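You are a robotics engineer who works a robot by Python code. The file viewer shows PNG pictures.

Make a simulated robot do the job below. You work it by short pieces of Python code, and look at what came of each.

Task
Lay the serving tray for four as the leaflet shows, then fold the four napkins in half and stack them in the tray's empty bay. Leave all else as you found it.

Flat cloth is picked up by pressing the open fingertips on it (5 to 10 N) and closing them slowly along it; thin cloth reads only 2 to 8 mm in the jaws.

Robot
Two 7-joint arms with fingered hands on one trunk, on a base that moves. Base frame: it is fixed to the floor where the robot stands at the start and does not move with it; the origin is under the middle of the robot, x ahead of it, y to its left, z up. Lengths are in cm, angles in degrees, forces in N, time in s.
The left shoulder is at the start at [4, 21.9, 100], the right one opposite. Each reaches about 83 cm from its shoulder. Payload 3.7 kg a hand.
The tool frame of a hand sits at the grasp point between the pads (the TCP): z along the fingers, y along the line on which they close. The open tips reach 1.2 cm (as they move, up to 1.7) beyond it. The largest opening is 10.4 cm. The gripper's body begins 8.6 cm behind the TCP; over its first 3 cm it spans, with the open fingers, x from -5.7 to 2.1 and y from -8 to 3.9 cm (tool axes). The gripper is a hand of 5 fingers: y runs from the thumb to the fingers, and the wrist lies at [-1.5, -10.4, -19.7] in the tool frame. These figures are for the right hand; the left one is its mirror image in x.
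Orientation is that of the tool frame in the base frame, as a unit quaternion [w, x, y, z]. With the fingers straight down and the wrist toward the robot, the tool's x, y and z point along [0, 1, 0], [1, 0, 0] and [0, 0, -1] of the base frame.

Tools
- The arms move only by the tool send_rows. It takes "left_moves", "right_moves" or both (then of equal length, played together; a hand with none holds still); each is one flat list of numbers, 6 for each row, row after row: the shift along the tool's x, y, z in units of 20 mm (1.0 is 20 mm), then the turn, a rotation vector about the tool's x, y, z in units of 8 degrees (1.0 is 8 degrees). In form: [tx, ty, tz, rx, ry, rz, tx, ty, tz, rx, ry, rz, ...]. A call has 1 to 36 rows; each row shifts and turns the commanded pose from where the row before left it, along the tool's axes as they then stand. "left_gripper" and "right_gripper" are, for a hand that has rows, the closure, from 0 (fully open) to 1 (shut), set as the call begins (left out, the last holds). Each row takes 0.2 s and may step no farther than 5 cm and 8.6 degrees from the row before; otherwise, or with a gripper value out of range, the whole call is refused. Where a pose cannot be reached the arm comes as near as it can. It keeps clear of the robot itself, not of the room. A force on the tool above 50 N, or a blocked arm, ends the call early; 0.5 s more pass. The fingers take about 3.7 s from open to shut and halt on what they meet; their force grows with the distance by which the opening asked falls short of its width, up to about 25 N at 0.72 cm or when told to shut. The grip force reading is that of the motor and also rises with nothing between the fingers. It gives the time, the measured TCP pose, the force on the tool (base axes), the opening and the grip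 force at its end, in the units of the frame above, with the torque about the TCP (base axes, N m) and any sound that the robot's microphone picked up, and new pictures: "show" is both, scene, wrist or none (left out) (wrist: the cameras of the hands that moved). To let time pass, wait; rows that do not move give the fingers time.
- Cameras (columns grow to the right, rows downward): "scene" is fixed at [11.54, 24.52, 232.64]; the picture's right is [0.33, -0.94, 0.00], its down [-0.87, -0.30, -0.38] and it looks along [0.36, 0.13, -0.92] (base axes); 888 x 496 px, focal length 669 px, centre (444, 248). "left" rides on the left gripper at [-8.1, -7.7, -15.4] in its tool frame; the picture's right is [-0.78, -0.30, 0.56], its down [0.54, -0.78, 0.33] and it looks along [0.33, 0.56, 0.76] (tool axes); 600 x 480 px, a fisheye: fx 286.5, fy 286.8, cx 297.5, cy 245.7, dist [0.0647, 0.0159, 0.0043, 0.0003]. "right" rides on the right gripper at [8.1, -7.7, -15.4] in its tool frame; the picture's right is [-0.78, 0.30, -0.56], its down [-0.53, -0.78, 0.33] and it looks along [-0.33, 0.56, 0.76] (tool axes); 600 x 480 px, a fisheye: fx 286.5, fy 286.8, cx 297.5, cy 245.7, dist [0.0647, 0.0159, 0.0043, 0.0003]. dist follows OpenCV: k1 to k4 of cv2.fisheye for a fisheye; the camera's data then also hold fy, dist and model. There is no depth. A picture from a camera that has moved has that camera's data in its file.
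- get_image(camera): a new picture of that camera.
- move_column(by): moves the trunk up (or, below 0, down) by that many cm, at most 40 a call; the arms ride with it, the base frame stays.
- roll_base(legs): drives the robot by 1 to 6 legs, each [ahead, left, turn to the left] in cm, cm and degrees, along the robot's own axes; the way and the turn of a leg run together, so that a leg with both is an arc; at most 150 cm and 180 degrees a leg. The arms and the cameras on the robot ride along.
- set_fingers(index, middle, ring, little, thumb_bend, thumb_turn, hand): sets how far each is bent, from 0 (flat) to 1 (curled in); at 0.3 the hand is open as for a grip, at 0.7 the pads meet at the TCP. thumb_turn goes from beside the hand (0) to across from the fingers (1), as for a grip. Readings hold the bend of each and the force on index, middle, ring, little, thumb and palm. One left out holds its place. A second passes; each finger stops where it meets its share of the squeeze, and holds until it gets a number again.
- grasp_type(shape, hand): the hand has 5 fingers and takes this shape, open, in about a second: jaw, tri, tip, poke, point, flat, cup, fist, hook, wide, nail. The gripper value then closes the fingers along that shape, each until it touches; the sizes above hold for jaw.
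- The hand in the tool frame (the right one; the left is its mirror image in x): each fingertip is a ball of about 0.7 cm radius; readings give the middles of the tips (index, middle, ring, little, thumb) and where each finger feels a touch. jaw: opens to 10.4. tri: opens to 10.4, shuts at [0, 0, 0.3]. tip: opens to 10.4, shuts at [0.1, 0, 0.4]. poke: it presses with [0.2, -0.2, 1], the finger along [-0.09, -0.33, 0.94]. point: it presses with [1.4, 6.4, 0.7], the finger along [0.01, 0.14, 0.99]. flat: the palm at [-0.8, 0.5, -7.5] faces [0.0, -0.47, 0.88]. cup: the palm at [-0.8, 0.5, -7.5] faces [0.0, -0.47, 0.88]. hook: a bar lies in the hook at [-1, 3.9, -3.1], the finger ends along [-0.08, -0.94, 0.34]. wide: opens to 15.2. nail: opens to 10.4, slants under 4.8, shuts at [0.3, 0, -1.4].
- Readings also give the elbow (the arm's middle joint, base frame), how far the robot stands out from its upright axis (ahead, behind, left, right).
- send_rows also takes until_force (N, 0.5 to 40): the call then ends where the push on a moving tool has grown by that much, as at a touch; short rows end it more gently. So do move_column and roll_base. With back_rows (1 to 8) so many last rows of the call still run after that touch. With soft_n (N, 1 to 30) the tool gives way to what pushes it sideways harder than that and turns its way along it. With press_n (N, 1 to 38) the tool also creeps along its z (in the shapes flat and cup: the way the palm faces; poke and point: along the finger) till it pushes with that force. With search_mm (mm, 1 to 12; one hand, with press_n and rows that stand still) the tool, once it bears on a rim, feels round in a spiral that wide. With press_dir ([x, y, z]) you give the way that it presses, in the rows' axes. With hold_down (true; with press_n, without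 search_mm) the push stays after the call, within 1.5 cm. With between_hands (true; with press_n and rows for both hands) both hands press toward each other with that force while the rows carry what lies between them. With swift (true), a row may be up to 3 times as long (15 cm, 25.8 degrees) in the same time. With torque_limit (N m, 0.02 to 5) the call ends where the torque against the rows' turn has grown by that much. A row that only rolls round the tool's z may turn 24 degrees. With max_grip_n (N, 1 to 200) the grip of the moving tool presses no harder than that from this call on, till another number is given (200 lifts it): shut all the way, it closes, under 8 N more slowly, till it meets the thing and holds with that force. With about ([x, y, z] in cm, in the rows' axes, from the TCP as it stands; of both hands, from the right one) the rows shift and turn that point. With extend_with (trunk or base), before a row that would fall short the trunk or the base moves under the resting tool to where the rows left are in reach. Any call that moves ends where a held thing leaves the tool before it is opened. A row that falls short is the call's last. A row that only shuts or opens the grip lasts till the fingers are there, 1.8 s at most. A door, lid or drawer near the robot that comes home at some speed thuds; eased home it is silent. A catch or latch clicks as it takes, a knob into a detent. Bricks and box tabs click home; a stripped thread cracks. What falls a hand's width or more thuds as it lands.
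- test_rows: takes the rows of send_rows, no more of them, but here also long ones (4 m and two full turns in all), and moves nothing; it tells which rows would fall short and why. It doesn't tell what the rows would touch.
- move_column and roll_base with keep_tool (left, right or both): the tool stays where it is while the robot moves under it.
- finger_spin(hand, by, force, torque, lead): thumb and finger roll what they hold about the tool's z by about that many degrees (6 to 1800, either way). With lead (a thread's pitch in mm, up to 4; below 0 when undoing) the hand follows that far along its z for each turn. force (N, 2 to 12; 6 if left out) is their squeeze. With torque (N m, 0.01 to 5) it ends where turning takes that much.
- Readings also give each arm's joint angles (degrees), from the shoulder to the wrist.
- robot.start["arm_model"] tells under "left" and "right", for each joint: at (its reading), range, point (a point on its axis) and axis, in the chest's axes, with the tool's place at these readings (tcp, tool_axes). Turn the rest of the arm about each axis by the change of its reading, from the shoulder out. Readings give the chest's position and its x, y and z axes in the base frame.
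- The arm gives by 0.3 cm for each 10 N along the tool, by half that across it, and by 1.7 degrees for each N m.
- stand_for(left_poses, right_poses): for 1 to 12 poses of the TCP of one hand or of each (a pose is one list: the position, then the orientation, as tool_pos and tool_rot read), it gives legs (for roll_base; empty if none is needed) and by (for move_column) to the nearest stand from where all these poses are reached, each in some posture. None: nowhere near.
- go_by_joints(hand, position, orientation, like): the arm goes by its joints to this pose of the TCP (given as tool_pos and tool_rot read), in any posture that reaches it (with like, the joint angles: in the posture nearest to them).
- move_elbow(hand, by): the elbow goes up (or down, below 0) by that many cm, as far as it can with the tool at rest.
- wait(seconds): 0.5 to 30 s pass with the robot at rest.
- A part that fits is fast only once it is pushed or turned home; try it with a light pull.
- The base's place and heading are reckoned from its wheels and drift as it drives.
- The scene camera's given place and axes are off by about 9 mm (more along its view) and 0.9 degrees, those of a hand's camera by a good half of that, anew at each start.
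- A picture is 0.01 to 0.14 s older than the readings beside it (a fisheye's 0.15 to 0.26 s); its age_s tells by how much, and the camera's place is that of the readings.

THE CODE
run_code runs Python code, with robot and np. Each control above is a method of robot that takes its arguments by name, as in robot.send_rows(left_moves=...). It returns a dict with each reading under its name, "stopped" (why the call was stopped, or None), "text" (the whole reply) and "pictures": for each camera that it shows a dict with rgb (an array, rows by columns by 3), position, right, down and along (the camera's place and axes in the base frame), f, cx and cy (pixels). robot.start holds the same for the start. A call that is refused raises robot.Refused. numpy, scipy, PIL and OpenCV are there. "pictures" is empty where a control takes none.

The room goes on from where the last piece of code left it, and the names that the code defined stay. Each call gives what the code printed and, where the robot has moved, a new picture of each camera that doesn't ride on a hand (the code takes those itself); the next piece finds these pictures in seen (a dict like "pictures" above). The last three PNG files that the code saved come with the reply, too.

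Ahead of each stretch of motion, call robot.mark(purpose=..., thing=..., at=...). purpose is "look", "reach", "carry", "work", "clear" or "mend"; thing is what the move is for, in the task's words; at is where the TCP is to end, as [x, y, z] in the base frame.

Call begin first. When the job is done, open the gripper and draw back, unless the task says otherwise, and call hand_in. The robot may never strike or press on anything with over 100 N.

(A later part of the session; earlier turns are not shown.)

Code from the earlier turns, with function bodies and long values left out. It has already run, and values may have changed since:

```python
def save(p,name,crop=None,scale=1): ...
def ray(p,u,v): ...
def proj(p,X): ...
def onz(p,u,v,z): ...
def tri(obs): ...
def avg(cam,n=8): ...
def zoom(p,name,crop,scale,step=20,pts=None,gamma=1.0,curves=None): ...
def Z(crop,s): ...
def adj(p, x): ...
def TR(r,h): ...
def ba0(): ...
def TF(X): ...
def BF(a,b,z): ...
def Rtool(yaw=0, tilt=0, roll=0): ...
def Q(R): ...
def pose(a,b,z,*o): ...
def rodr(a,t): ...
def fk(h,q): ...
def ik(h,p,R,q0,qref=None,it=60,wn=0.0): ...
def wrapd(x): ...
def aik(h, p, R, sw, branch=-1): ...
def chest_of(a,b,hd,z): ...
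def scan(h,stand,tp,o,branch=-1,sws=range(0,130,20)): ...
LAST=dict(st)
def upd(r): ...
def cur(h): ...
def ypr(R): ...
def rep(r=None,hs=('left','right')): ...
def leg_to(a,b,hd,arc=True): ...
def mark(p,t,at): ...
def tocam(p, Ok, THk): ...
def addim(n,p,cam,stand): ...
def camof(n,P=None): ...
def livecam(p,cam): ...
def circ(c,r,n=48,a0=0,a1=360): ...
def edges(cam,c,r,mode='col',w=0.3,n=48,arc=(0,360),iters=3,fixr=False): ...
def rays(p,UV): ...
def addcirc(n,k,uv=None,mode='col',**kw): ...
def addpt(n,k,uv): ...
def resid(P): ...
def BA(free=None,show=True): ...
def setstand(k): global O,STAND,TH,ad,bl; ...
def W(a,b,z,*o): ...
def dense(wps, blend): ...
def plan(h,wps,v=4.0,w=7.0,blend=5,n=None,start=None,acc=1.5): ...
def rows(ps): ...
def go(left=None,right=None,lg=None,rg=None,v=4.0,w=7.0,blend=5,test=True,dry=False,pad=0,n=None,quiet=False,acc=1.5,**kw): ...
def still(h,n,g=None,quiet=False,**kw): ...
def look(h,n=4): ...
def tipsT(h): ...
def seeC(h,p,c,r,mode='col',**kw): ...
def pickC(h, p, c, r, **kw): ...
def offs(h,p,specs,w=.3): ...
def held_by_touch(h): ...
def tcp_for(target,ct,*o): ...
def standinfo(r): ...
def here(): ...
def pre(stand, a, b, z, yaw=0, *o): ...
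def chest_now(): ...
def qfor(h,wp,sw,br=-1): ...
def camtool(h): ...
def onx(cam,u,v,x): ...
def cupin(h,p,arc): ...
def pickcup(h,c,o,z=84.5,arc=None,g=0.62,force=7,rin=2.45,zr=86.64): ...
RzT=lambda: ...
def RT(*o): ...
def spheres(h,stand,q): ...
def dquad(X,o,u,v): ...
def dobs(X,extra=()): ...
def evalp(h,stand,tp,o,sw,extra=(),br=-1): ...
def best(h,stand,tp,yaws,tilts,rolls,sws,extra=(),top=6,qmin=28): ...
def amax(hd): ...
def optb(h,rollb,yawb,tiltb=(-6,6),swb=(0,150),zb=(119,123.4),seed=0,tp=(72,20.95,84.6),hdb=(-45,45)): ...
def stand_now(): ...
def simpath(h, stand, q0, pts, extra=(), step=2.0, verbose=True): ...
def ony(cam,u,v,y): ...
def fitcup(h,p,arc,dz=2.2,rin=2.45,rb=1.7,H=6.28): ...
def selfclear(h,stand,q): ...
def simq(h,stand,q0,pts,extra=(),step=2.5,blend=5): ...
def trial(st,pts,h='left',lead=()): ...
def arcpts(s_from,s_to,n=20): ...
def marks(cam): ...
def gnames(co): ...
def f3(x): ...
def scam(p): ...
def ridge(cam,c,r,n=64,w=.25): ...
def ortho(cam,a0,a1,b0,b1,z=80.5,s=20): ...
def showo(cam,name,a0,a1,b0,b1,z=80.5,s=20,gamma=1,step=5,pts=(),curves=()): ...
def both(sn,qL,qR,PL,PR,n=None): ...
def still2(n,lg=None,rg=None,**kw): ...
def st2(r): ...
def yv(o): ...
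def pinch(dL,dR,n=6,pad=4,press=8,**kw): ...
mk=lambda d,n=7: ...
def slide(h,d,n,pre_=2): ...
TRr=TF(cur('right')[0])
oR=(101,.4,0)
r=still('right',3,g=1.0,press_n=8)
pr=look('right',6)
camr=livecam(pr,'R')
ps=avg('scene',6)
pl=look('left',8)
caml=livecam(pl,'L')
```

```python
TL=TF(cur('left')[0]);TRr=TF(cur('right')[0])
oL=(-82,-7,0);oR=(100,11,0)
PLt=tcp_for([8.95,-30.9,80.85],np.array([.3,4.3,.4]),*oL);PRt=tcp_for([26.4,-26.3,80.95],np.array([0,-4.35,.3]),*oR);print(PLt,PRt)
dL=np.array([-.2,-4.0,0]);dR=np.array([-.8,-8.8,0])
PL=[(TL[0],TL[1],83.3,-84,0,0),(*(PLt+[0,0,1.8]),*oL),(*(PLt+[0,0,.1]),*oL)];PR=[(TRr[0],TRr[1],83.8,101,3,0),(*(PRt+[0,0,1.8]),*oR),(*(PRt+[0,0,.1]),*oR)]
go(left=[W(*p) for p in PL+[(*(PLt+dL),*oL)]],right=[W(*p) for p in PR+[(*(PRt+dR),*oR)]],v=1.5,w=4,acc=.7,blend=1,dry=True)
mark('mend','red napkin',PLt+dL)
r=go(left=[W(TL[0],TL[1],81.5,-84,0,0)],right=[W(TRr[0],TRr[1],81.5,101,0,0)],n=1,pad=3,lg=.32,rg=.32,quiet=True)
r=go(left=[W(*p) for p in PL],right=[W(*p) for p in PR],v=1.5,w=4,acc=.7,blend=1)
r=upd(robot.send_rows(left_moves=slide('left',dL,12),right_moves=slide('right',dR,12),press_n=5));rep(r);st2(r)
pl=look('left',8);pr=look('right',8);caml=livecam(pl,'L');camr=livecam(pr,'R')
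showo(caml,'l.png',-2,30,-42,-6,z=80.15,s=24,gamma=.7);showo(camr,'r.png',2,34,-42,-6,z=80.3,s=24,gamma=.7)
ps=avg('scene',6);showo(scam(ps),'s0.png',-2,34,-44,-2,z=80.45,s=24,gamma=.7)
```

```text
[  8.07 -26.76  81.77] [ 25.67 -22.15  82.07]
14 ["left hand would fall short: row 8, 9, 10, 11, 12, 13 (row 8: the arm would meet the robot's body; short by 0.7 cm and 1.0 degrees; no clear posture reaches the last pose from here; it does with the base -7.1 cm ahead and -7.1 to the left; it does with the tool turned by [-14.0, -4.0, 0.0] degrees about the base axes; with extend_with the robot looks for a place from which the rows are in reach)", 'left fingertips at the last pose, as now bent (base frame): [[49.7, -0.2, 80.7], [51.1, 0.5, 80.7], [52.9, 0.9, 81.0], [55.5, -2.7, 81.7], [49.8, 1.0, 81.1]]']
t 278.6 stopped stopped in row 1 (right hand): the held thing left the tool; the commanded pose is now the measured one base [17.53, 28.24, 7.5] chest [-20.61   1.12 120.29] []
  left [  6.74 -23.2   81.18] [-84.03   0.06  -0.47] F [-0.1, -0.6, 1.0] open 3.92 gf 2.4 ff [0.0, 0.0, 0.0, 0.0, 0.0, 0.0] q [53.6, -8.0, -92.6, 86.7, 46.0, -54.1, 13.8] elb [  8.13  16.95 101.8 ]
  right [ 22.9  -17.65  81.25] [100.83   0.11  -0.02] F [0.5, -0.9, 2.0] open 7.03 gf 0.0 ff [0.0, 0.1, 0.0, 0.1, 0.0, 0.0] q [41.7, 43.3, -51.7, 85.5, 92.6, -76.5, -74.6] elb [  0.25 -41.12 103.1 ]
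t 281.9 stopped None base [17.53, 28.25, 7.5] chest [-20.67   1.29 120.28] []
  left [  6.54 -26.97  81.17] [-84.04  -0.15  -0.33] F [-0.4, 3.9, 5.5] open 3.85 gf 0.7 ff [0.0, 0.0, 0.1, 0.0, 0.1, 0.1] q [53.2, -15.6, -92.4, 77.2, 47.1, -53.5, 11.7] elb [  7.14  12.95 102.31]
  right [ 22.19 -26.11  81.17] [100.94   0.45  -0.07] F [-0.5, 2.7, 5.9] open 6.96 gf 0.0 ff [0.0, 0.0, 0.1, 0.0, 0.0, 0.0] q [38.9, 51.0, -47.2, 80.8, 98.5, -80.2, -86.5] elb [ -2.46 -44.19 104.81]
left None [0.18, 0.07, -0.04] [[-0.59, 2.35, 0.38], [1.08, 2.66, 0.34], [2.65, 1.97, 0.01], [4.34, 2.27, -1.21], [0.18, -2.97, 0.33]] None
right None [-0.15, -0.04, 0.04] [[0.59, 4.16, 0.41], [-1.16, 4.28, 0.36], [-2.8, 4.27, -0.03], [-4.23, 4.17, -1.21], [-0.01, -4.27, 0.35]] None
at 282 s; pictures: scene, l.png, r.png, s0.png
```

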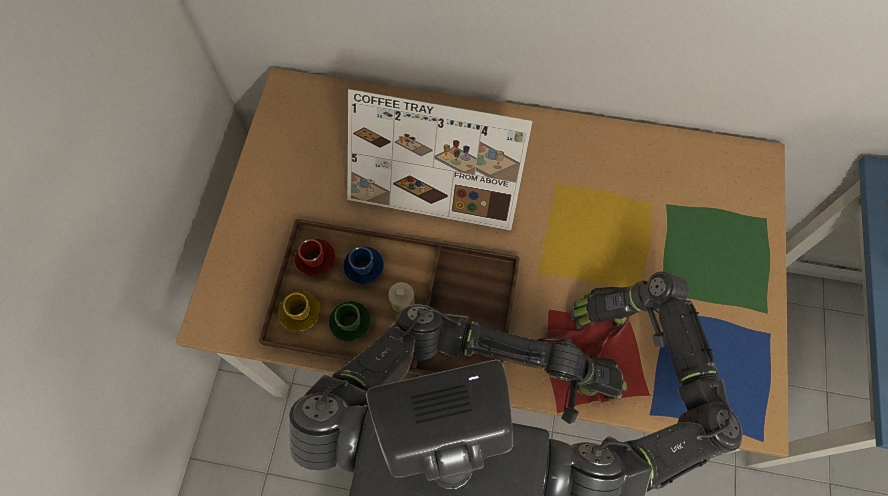

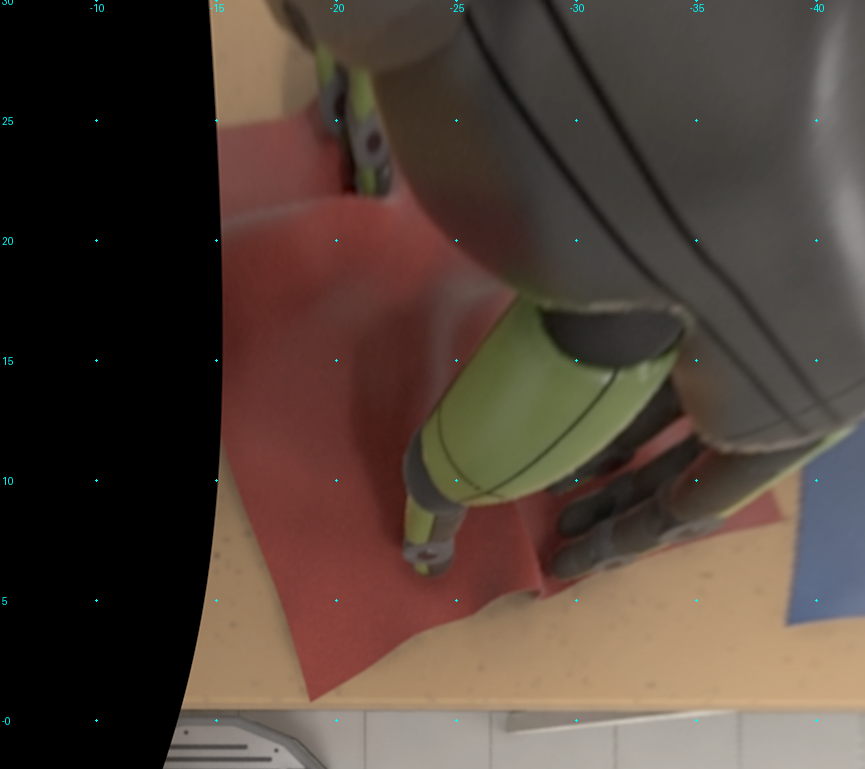

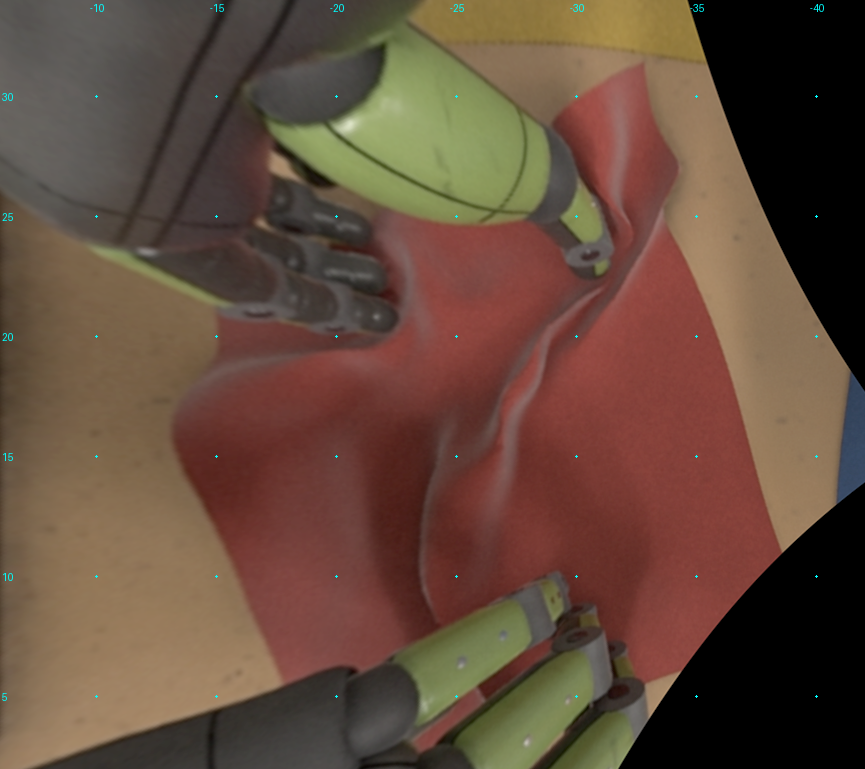

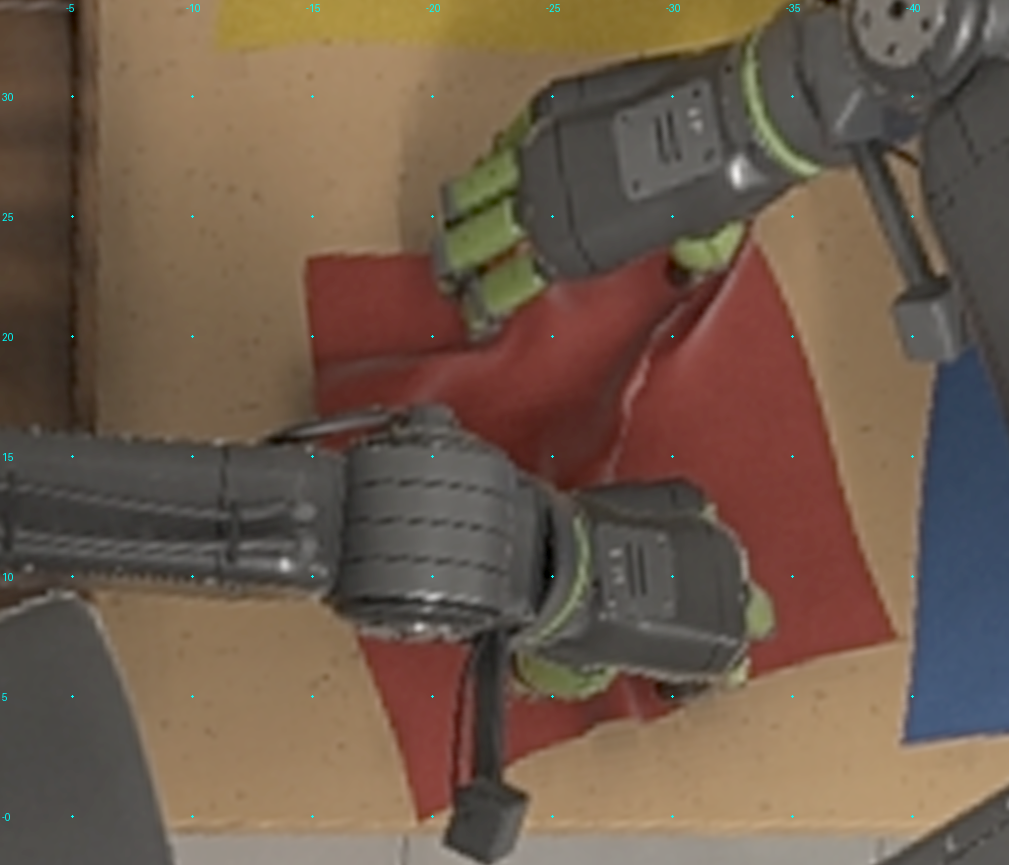

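```python
_go=go
def go(*a,**k):
    r=_go(*a,**k)
    if r and r['stopped'] and 'until_force' not in k: raise RuntimeError(r['stopped'])
    return r
TL=TF(cur('left')[0]);TRr=TF(cur('right')[0])
oL=(-85,7,0);oR=(92,-7,0)
PLt=tcp_for([4.7,-19.7,80.95],np.array([0,-4.35,.3]),*oL);PRt=tcp_for([21.3,-16.9,80.85],np.array([-.25,4.3,.39]),*oR);print(PLt,PRt)
dL=np.array([1.6,10.2,0]);dR=np.array([4.3,6.8,0])
PL=[(TL[0],TL[1],84,-84,0,0),(*(PLt+[0,0,2.2]),*oL),(*(PLt+[0,0,.1]),*oL)];PR=[(TRr[0],TRr[1],84.5,100,0,0),(*(PRt+[0,0,2.7]),*oR),(*(PRt+[0,0,.1]),*oR)]
go(left=[W(*p) for p in PL+[(*(PLt+dL),*oL)]],right=[W(*p) for p in PR+[(*(PRt+dR),*oR)]],v=1.5,w=4,acc=.7,blend=1,dry=True)
mark('mend','red napkin',PLt+dL)
r=go(left=[W(*p) for p in PL],right=[W(*p) for p in PR],v=1.5,w=4,acc=.7,blend=1,lg=.3)
pl=look('left',4);pr=look('right',4);caml=livecam(pl,'L');camr=livecam(pr,'R')
showo(caml,'l.png',-2,30,-42,-6,z=80.15,s=20,gamma=.7,pts=tipsT('left'));showo(camr,'r.png',2,34,-42,-6,z=80.3,s=20,gamma=.7,pts=tipsT('right'))
```

```text
[  5.07 -23.96  81.78] [ 21.2  -21.13  81.76]
14 every row is in reach
t 284.3 stopped None base [17.53, 28.25, 7.5] chest [-20.67   1.17 120.3 ] []
  left [  5.04 -24.1   81.73] [-85.03   7.36  -0.22] F [-0.1, 0.1, 1.6] open 7.46 gf 6.4 ff [0.0, 0.0, 0.0, 0.0, 0.0, 0.0] q [49.8, -5.5, -92.2, 91.1, 39.8, -49.1, 15.0] elb [  7.02  18.32 100.1 ]
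  right [ 21.17 -21.32  81.7 ] [92.06 -7.36  0.03] F [-0.1, -0.2, 3.0] open 7.1 gf 0.1 ff [0.1, 0.0, 0.1, 0.0, 0.1, 0.0] q [38.6, 50.3, -50.4, 95.2, 85.5, -73.7, -62.0] elb [ -2.32 -43.91 104.39]
at 284 s; pictures: scene, l.png, r.png
```

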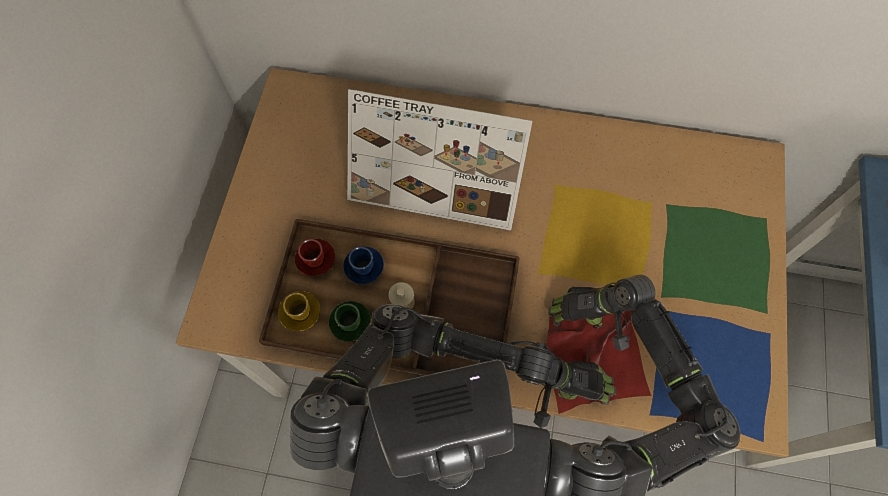

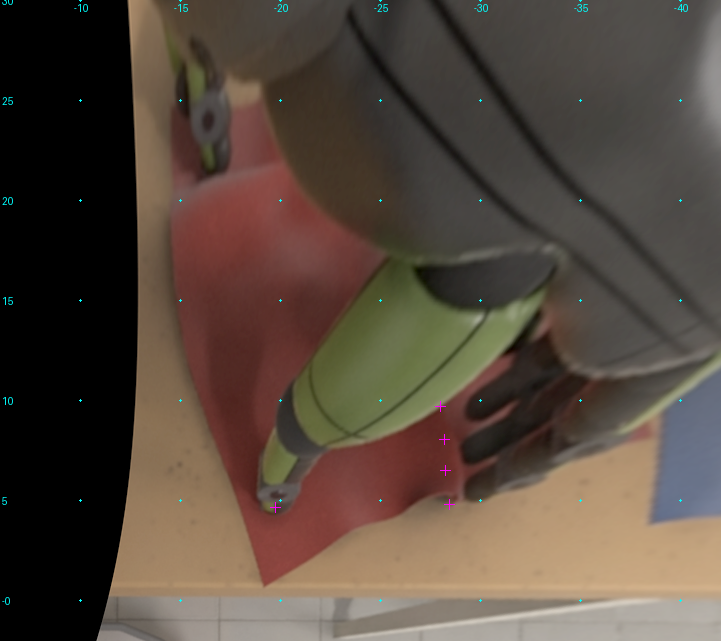

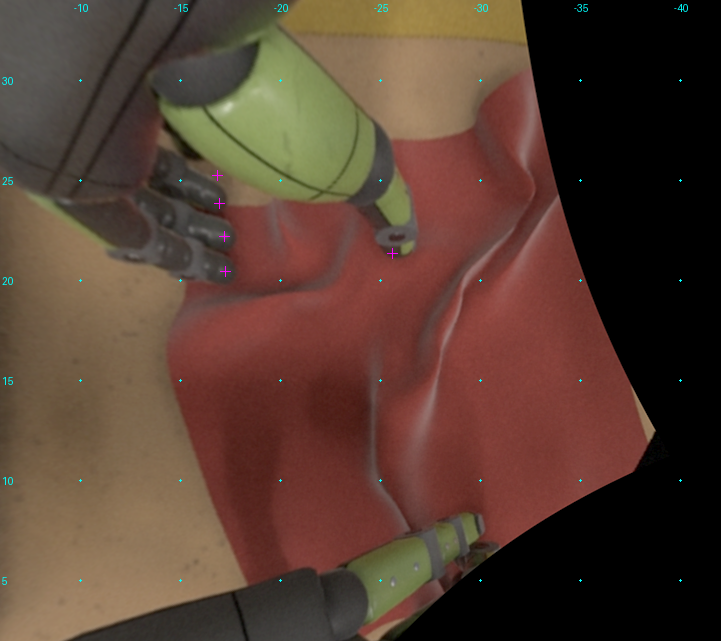

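```python
r=upd(robot.send_rows(left_moves=slide('left',dL,13,1),right_moves=slide('right',dR,13,1),press_n=5));rep(r);st2(r)
pl=look('left',6);pr=look('right',6);caml=livecam(pl,'L');camr=livecam(pr,'R')
showo(caml,'l.png',-2,30,-38,-4,z=80.15,s=20,gamma=.7);showo(camr,'r.png',2,34,-38,-4,z=80.3,s=20,gamma=.7)
ps=avg('scene',6);showo(scam(ps),'s0.png',-2,34,-44,-2,z=80.45,s=24,gamma=.7)
```

```text
t 287.6 stopped stopped in row 14 (left hand): the held thing left the tool; the commanded pose is now the measured one base [17.54, 28.25, 7.5] chest [-20.64   1.07 120.31] []
  left [  6.52 -15.82  81.83] [-85.39   7.84  -0.01] F [2.3, -6.2, 9.1] open 7.84 gf 0.0 ff [0.0, 0.0, 0.0, 0.0, 0.1, 0.1] q [50.8, 10.0, -91.5, 104.7, 41.8, -47.6, 12.4] elb [  7.61  26.91 100.42]
  right [ 24.94 -15.44  81.81] [92.3  -6.78  0.11] F [-0.9, -1.8, 3.4] open 7.38 gf 0.0 ff [0.1, 0.0, 0.0, 0.1, 0.0, 0.0] q [44.3, 38.9, -52.9, 87.4, 81.3, -75.7, -58.7] elb [  2.11 -39.13 102.81]
left None [0.36, 0.03, -0.11] [[-0.61, 4.3, 0.38], [1.07, 4.27, 0.37], [2.64, 4.48, 0.06], [4.19, 4.41, -1.33], [0.2, -4.8, 0.4]] None
right None [0.1, 0.01, 0.07] [[0.59, 4.16, 0.41], [-1.32, 4.62, 0.4], [-2.8, 4.27, -0.03], [-4.26, 4.22, -1.24], [-0.01, -4.27, 0.35]] None
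at 288 s; pictures: scene, l.png, r.png, s0.png
```

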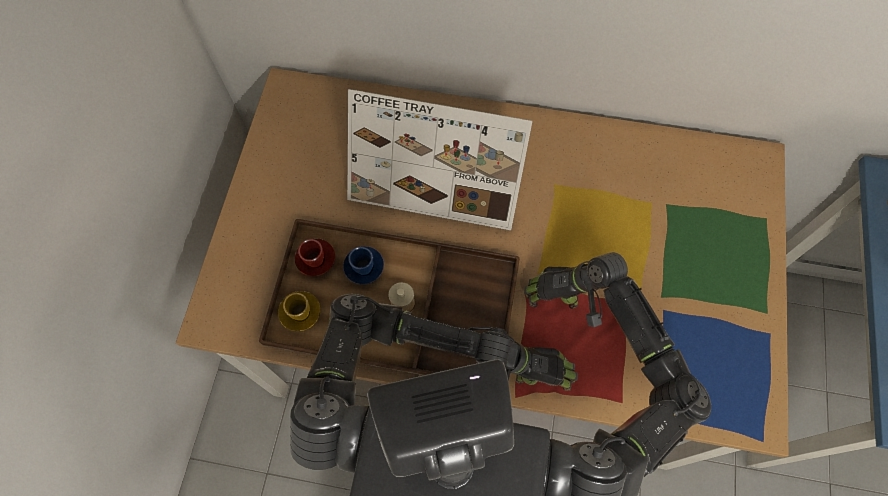

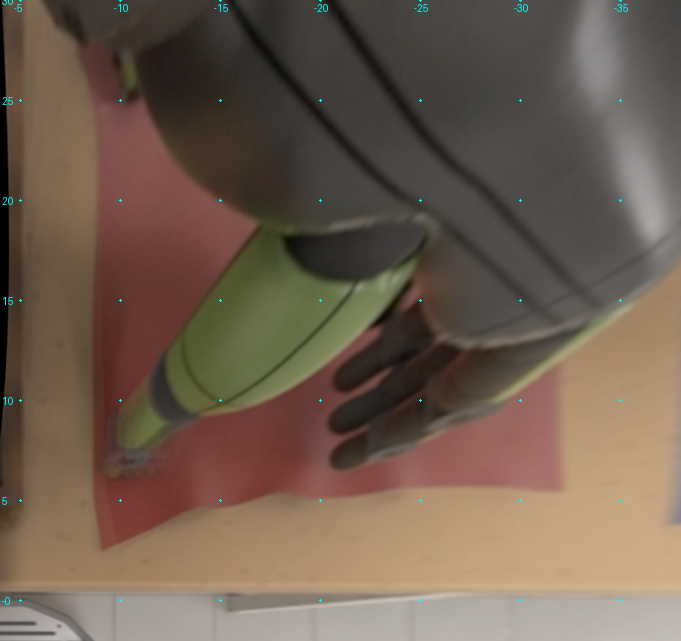

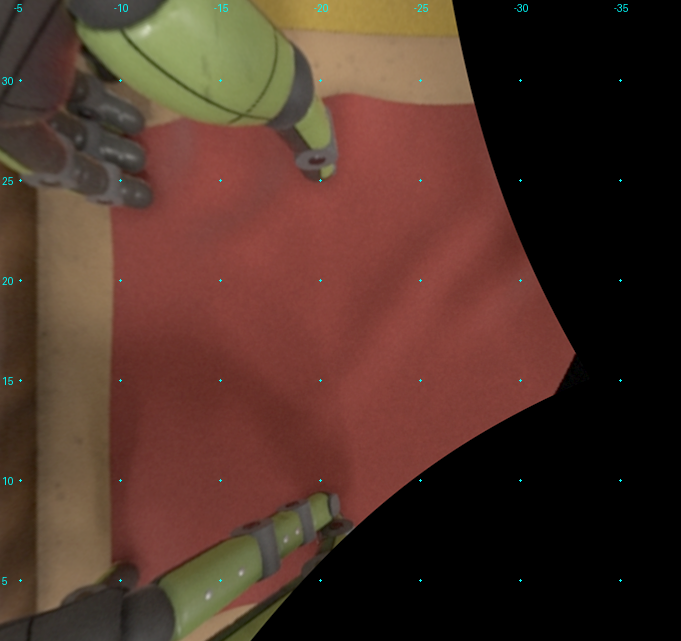

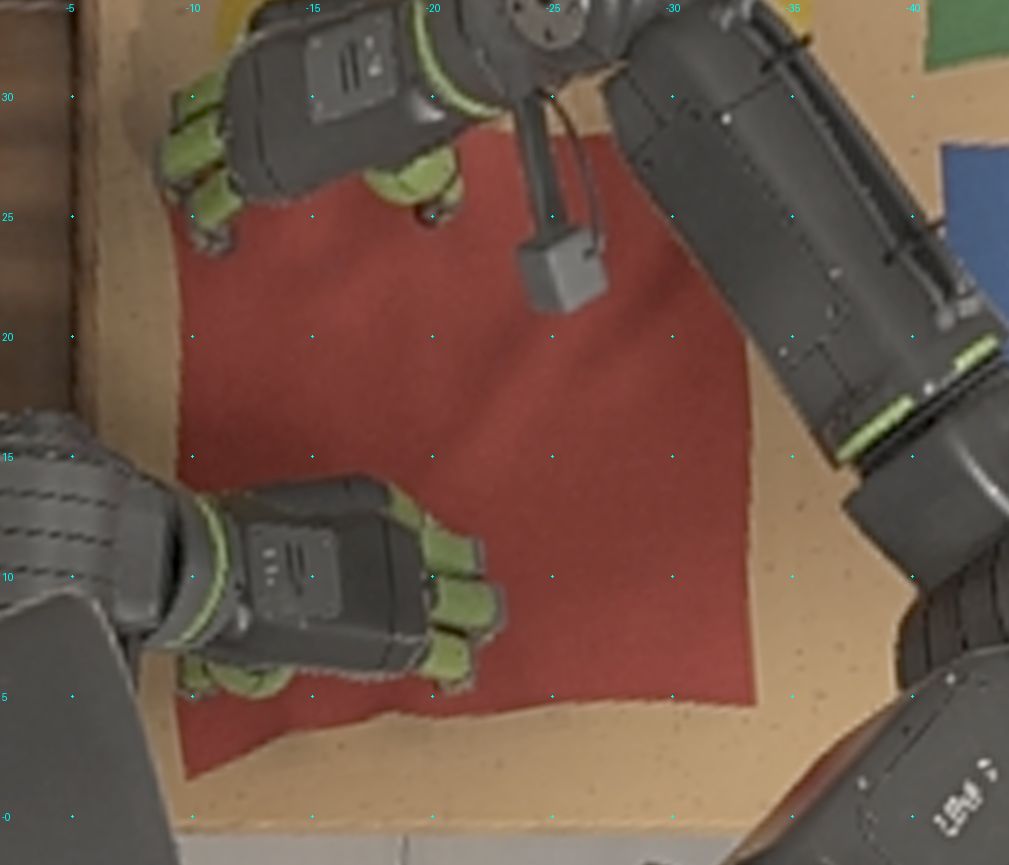

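```python
TL=TF(cur('left')[0]);TRr=TF(cur('right')[0])
oL=(-86,-.3,0);oR=(93,-.3,0)
mark('reach','red napkin',(8.0,-21.0,81.2))
r=go(left=[W(TL[0],TL[1],84,-85,5,0),W(8.0,-21.0,84,*oL)],right=[W(TRr[0],TRr[1],84,92,-4,0),W(24.5,-20.7,84,*oR)],v=2,w=5,acc=.8,blend=1.5,lg=.28,rg=.28);st2(r)
pl=look('left',8);pr=look('right',8);caml=livecam(pl,'L');camr=livecam(pr,'R')
showo(caml,'l.png',-2,30,-38,-6,z=80.1,s=28,gamma=.7);showo(camr,'r.png',2,34,-38,-6,z=80.25,s=28,gamma=.7)
ps=avg('scene',6);showo(scam(ps),'s0.png',-2,34,-42,-2,z=80.45,s=24,gamma=.7)
```

```text
t 289.7 stopped None base [17.53, 28.25, 7.5] chest [-20.55   1.16 120.32] []
  left [  8.01 -20.61  83.46] [-85.77  -0.27  -0.43] F [0.2, 0.3, -0.2] open 7.53 gf 0.0 ff [0.1, 0.0, 0.1, 0.0, 0.1, 0.1] q [56.5, -3.6, -90.2, 92.1, 50.5, -56.7, 10.8] elb [  9.46  19.31 103.  ]
  right [ 24.5  -20.63  83.85] [93.19 -0.68  0.06] F [0.0, 0.5, 0.0] open 7.53 gf 0.1 ff [0.0, 0.0, 0.0, 0.1, 0.1, 0.0] q [41.5, 46.2, -46.5, 86.4, 92.1, -77.6, -69.2] elb [ -0.53 -42.42 104.09]
left None [-0.05, 0.05, -0.04] [[-0.67, 4.39, 0.38], [1.14, 4.37, 0.43], [2.68, 4.53, 0.0], [4.29, 4.54, -1.33], [-0.01, -4.65, 0.4]] None
right None [-0.06, 0.0, 0.03] [[0.65, 4.44, 0.45], [-1.1, 4.39, 0.41], [-2.84, 4.55, 0.05], [-4.29, 4.63, -1.45], [-0.07, -4.64, 0.27]] None
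at 290 s; pictures: scene, l.png, r.png, s0.png
```

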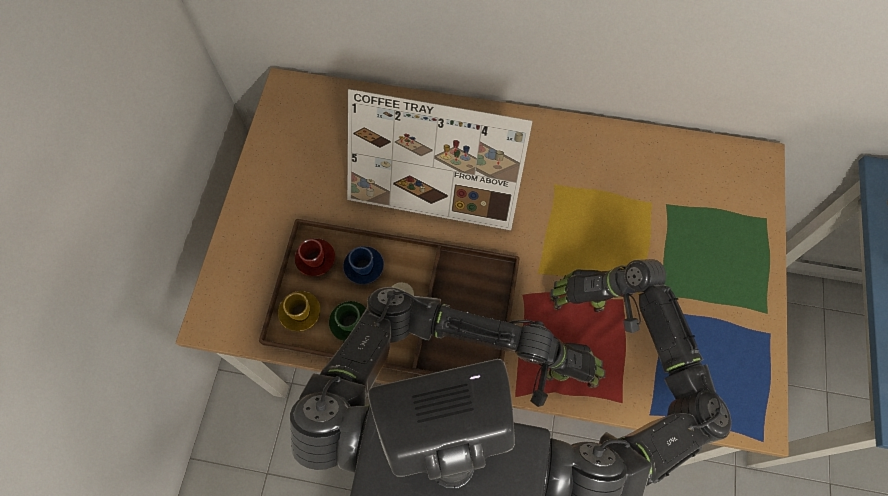

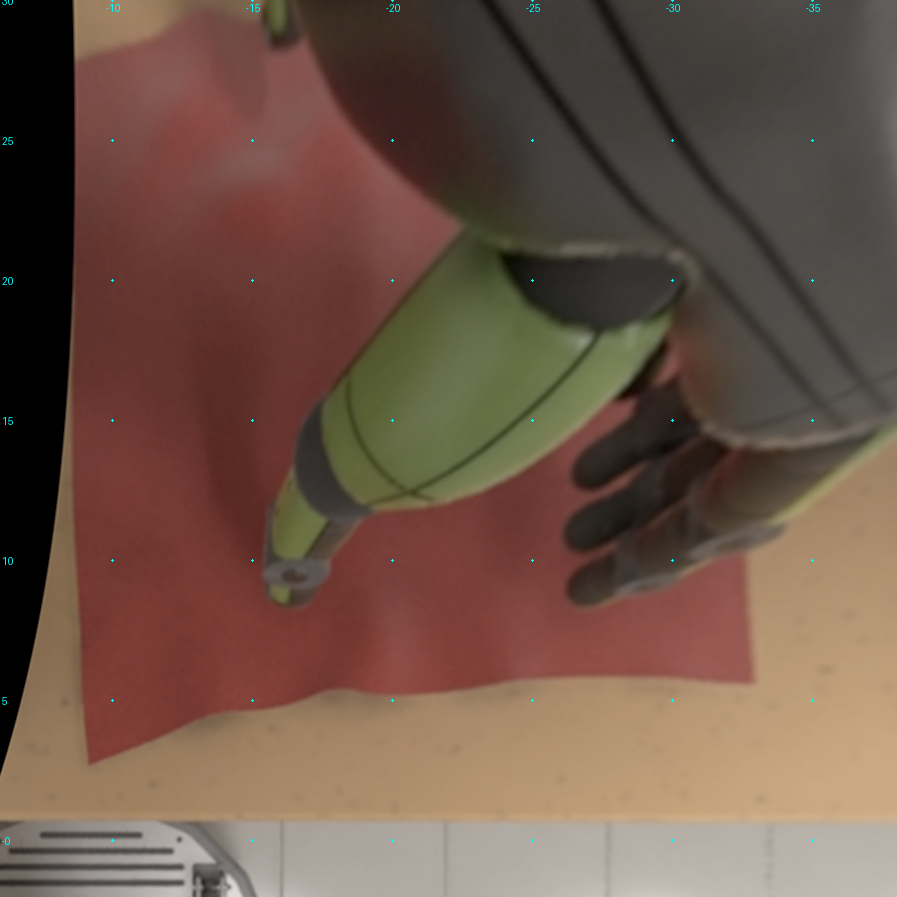

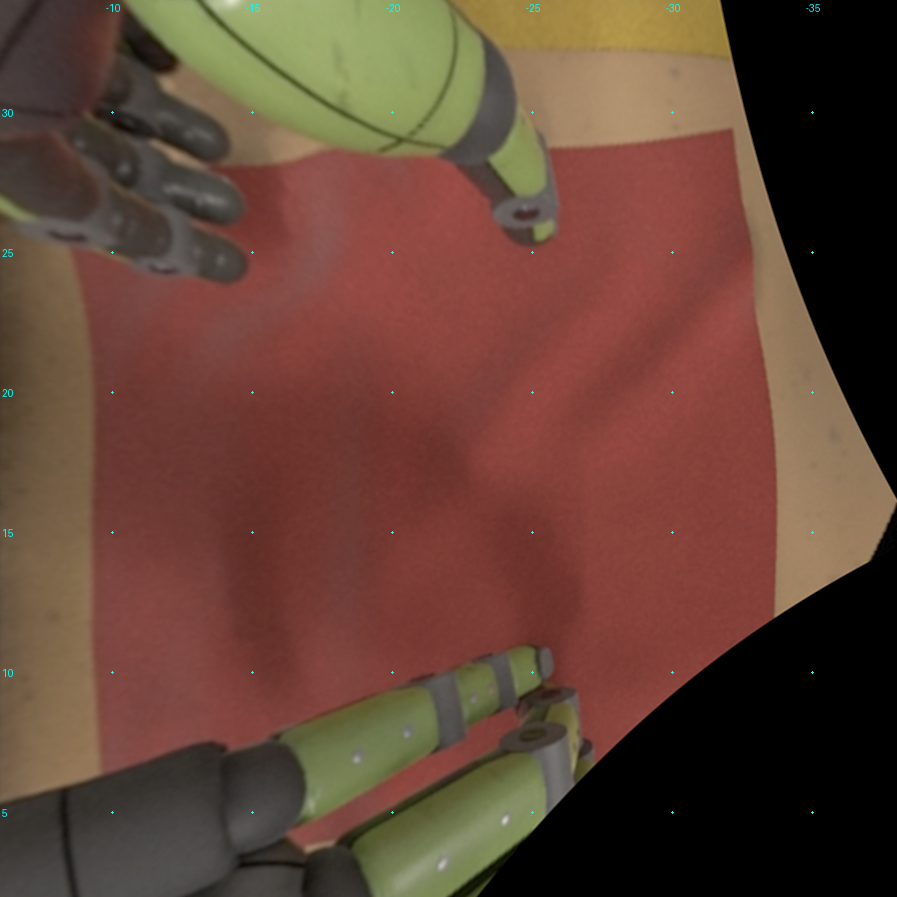

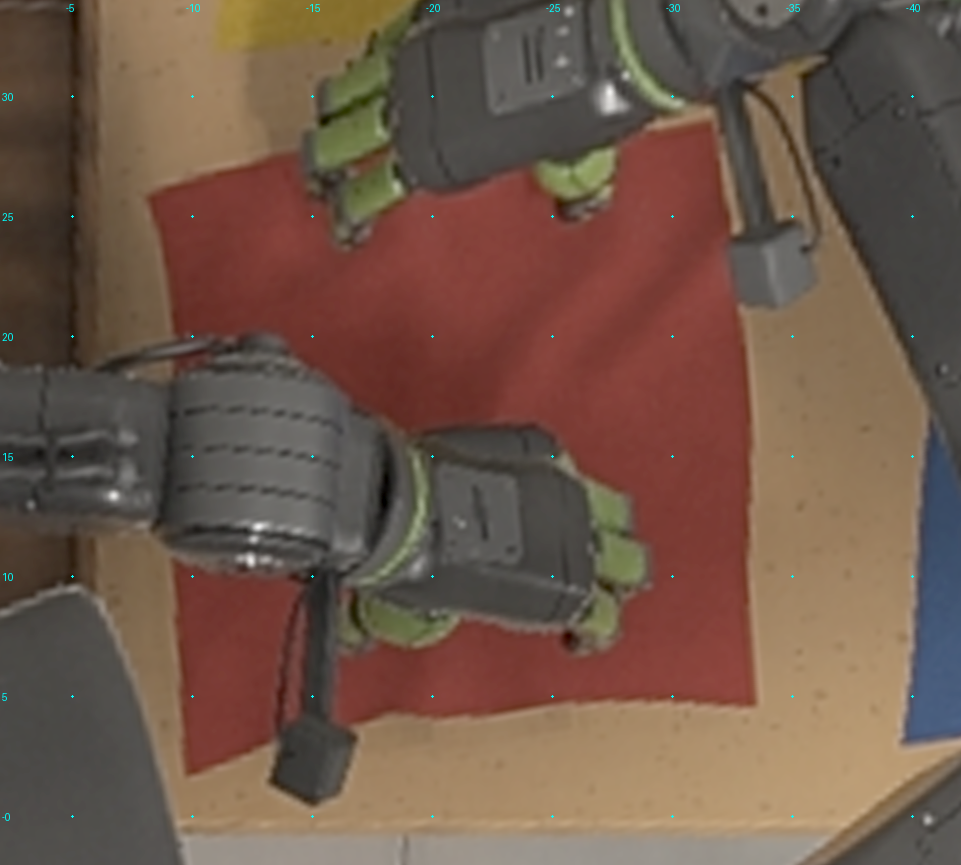

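```python
def loadc(h,r,z0):
    R=cur(h)[1];F=R.T@(np.array(r[h+'_wrist_force'])-z0[h][0]);Tq=R.T@(np.array(r[h+'_torque'])-z0[h][1])
    return (Tq[0]*100+1.1*F[1])/F[2],F
def zero(r): return {h:(np.array(r[h+'_wrist_force']),np.array(r[h+'_torque'])) for h in('left','right')}
Z0=zero(r)
oL=(-85,-.3,0);oR=(95,-.3,0)
mark('work','red napkin',(8.6,-20.8,81.2))
r=go(left=[W(8.6,-20.8,81.3,*oL)],right=[W(24.6,-20.4,81.3,*oR)],v=1.2,acc=.7,quiet=True)
r=still2(3,press_n=9)
for h in('left','right'): print(h,loadc(h,r,Z0))
```

```text
t 291.8 stopped None base [17.53, 28.25, 7.5] chest [-20.78   1.28 120.32] []
  left [  8.55 -20.96  81.15] [-84.85   0.15   0.33] F [0.7, 1.2, 9.3] open 7.46 gf 0.1 ff [0.1, 0.0, 0.1, 0.0, 0.1, 0.0] q [54.3, -4.2, -91.4, 88.2, 48.2, -53.6, 9.8] elb [  8.72  19.   102.01]
  right [ 24.63 -20.26  81.13] [94.7   0.09 -0.24] F [-1.2, -0.2, 10.1] open 7.42 gf 0.0 ff [0.1, 0.0, 0.1, 0.0, 0.0, 0.0] q [40.0, 43.9, -47.0, 81.8, 91.7, -76.3, -74.6] elb [ -0.29 -41.44 102.91]
left (np.float64(0.4796533347774041), array([ 0.74, -0.75, -9.5 ]))
right (np.float64(1.9531096330528923), array([  1.28,  -0.42, -10.11]))
at 292 s; pictures: scene
```

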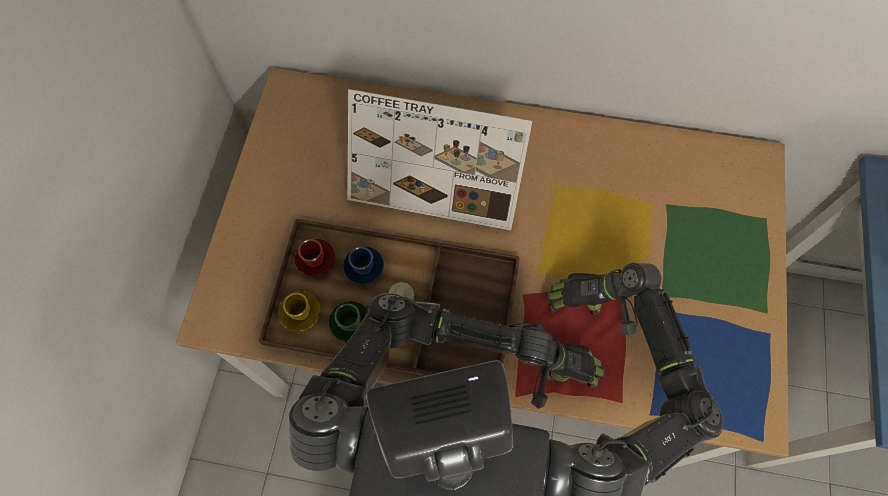

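```python
r=still2(2,lg=1.0,rg=1.0,press_n=9);st2(r)
pl=look('left',6);pr=look('right',6);caml=livecam(pl,'L');camr=livecam(pr,'R')
showo(caml,'l.png',-2,24,-38,-6,z=80.1,s=28,gamma=.7,pts=tipsT('left'));showo(camr,'r.png',8,34,-38,-6,z=80.25,s=28,gamma=.7,pts=tipsT('right'))
ps=avg('scene',6);showo(scam(ps),'s0.png',-2,34,-42,-2,z=80.45,s=24,gamma=.7)
```

```text
t 294.9 stopped None base [17.53, 28.25, 7.5] chest [-20.76   1.3  120.32] []
  left [  8.48 -21.03  81.14] [-85.19   0.35   0.08] F [-0.6, -1.7, 8.8] open 1.61 gf 25.2 ff [0.0, 0.0, 0.0, 0.1, 0.1, 0.1] q [54.2, -4.3, -91.3, 88.0, 48.5, -53.3, 9.3] elb [  8.61  19.02 101.9 ]
  right [ 24.73 -20.1   81.09] [94.57  0.22 -0.14] F [0.4, 4.4, 10.7] open 1.29 gf 24.9 ff [0.0, 0.1, 0.0, 0.2, 0.1, 0.1] q [40.1, 43.6, -47.0, 81.4, 91.8, -76.3, -74.7] elb [ -0.26 -41.24 102.9 ]
left None [-0.11, 0.07, -0.06] [[-0.49, 1.28, 0.34], [1.05, 1.27, 0.25], [2.69, 1.08, 0.08], [4.33, 3.68, -1.21], [-0.25, -0.06, -0.3]] [0.36, -1.09, 9.49]
right None [0.05, 0.04, -0.01] [[0.61, 0.96, 0.28], [-1.1, 1.33, 0.05], [-2.8, 1.21, -0.03], [-4.31, 1.36, -1.27], [0.08, 0.62, -0.37]] [-0.91, 4.33, 9.38]
at 298 s; pictures: scene, l.png, r.png, s0.png
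```

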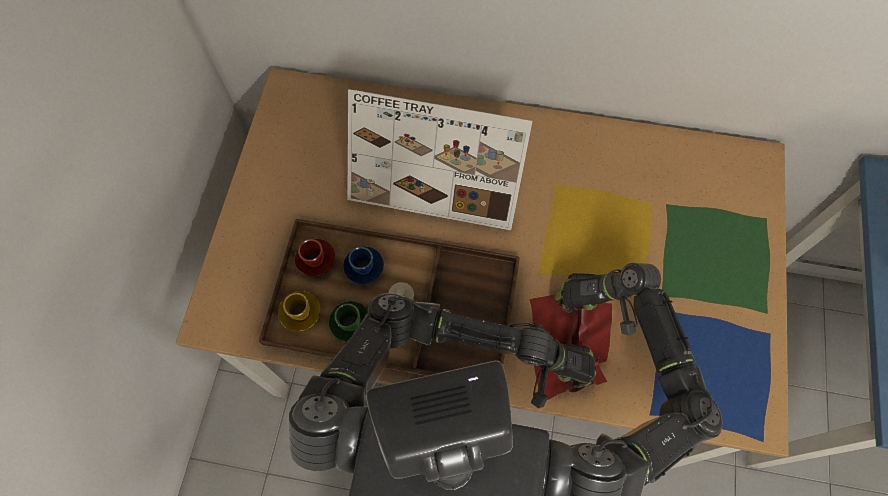

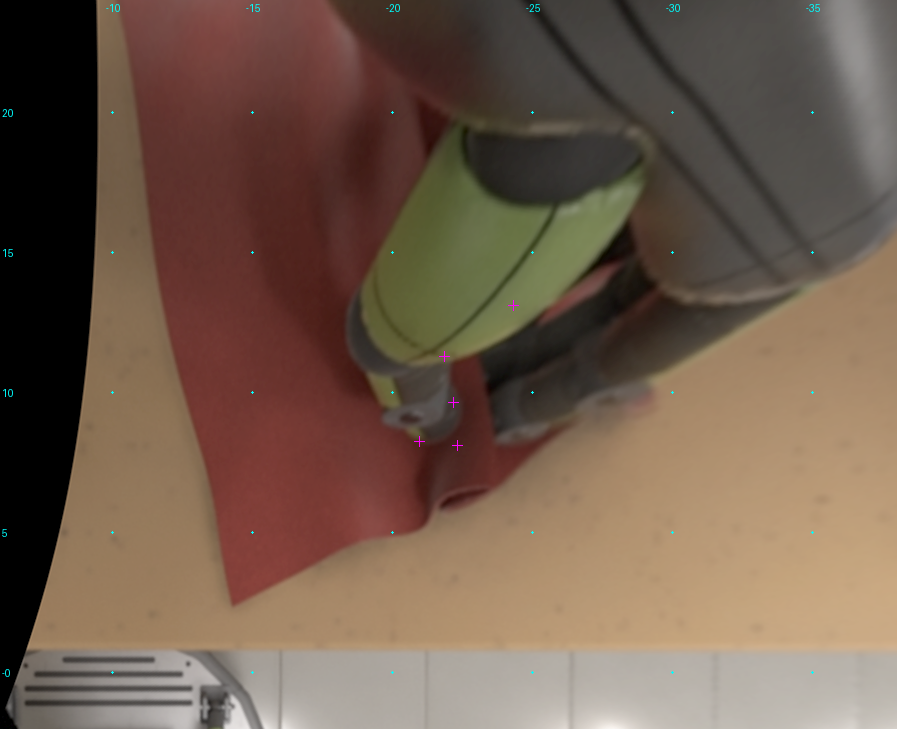

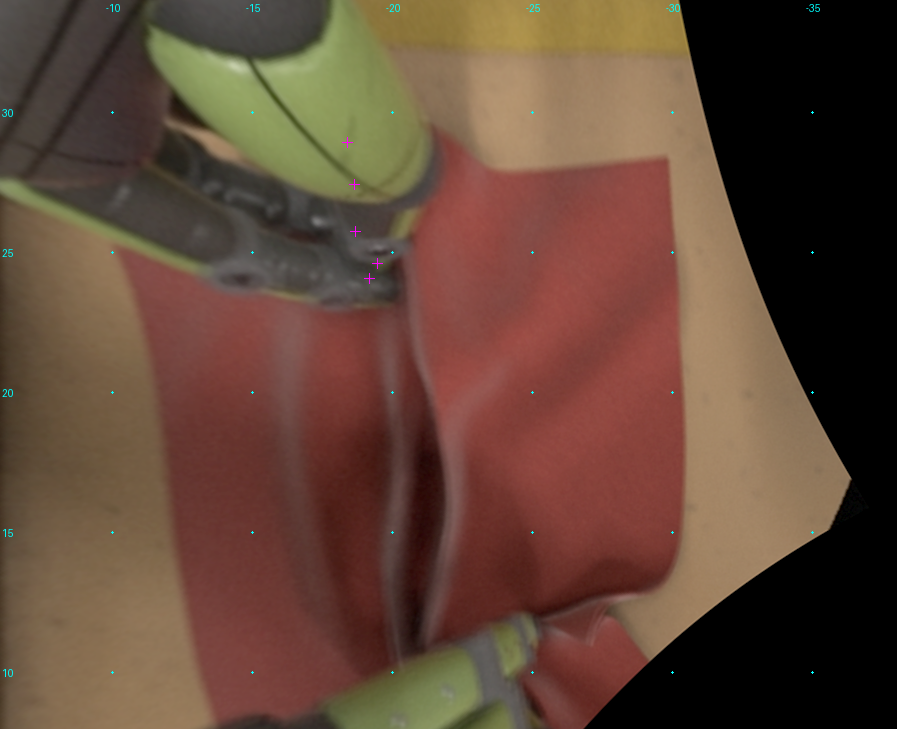

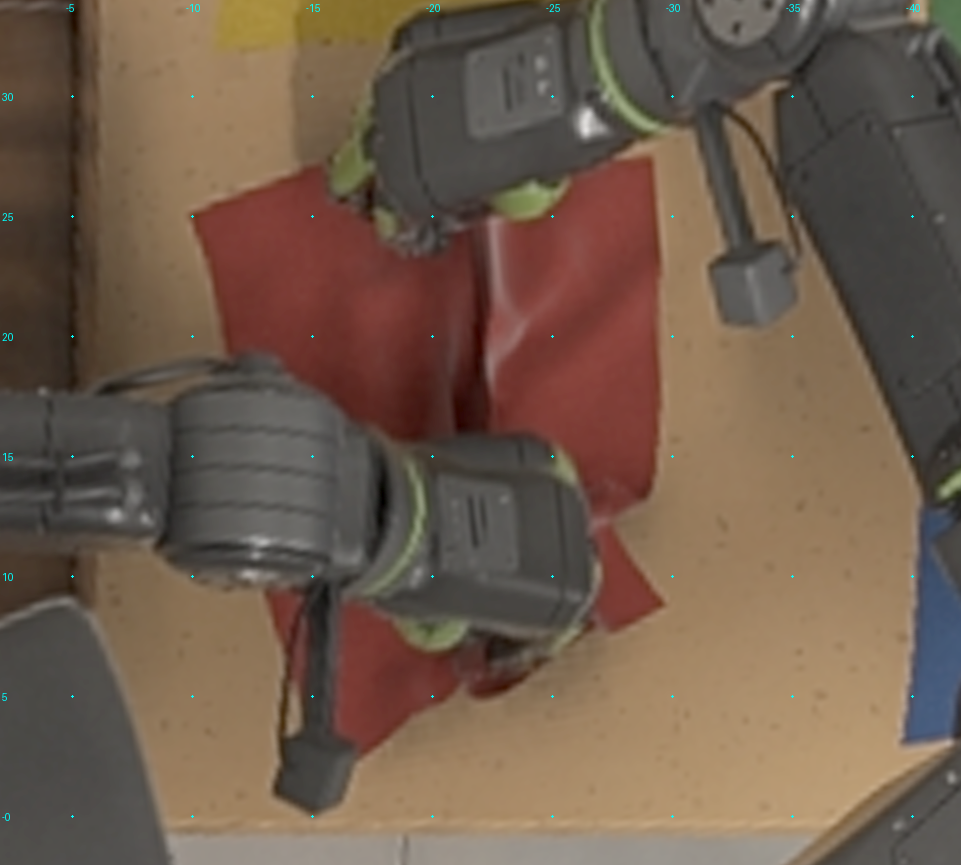

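```python
g_=robot.get_image(camera='left');print([k for k in g_ if k!='pictures']);print(g_['text'][:600])
if 'left_opening' in g_: upd(g_);rep();st2(g_)
pl=look('left',2);pr=look('right',2)
zoom(pl,'l2.png',(220,170,440,420),4,gamma=.6);zoom(pr,'r2.png',(120,150,400,400),4,gamma=.6)
```

```text
['stopped', 'text', 'taken']
taken
at 298 s; pictures: l2.png, r2.png
```

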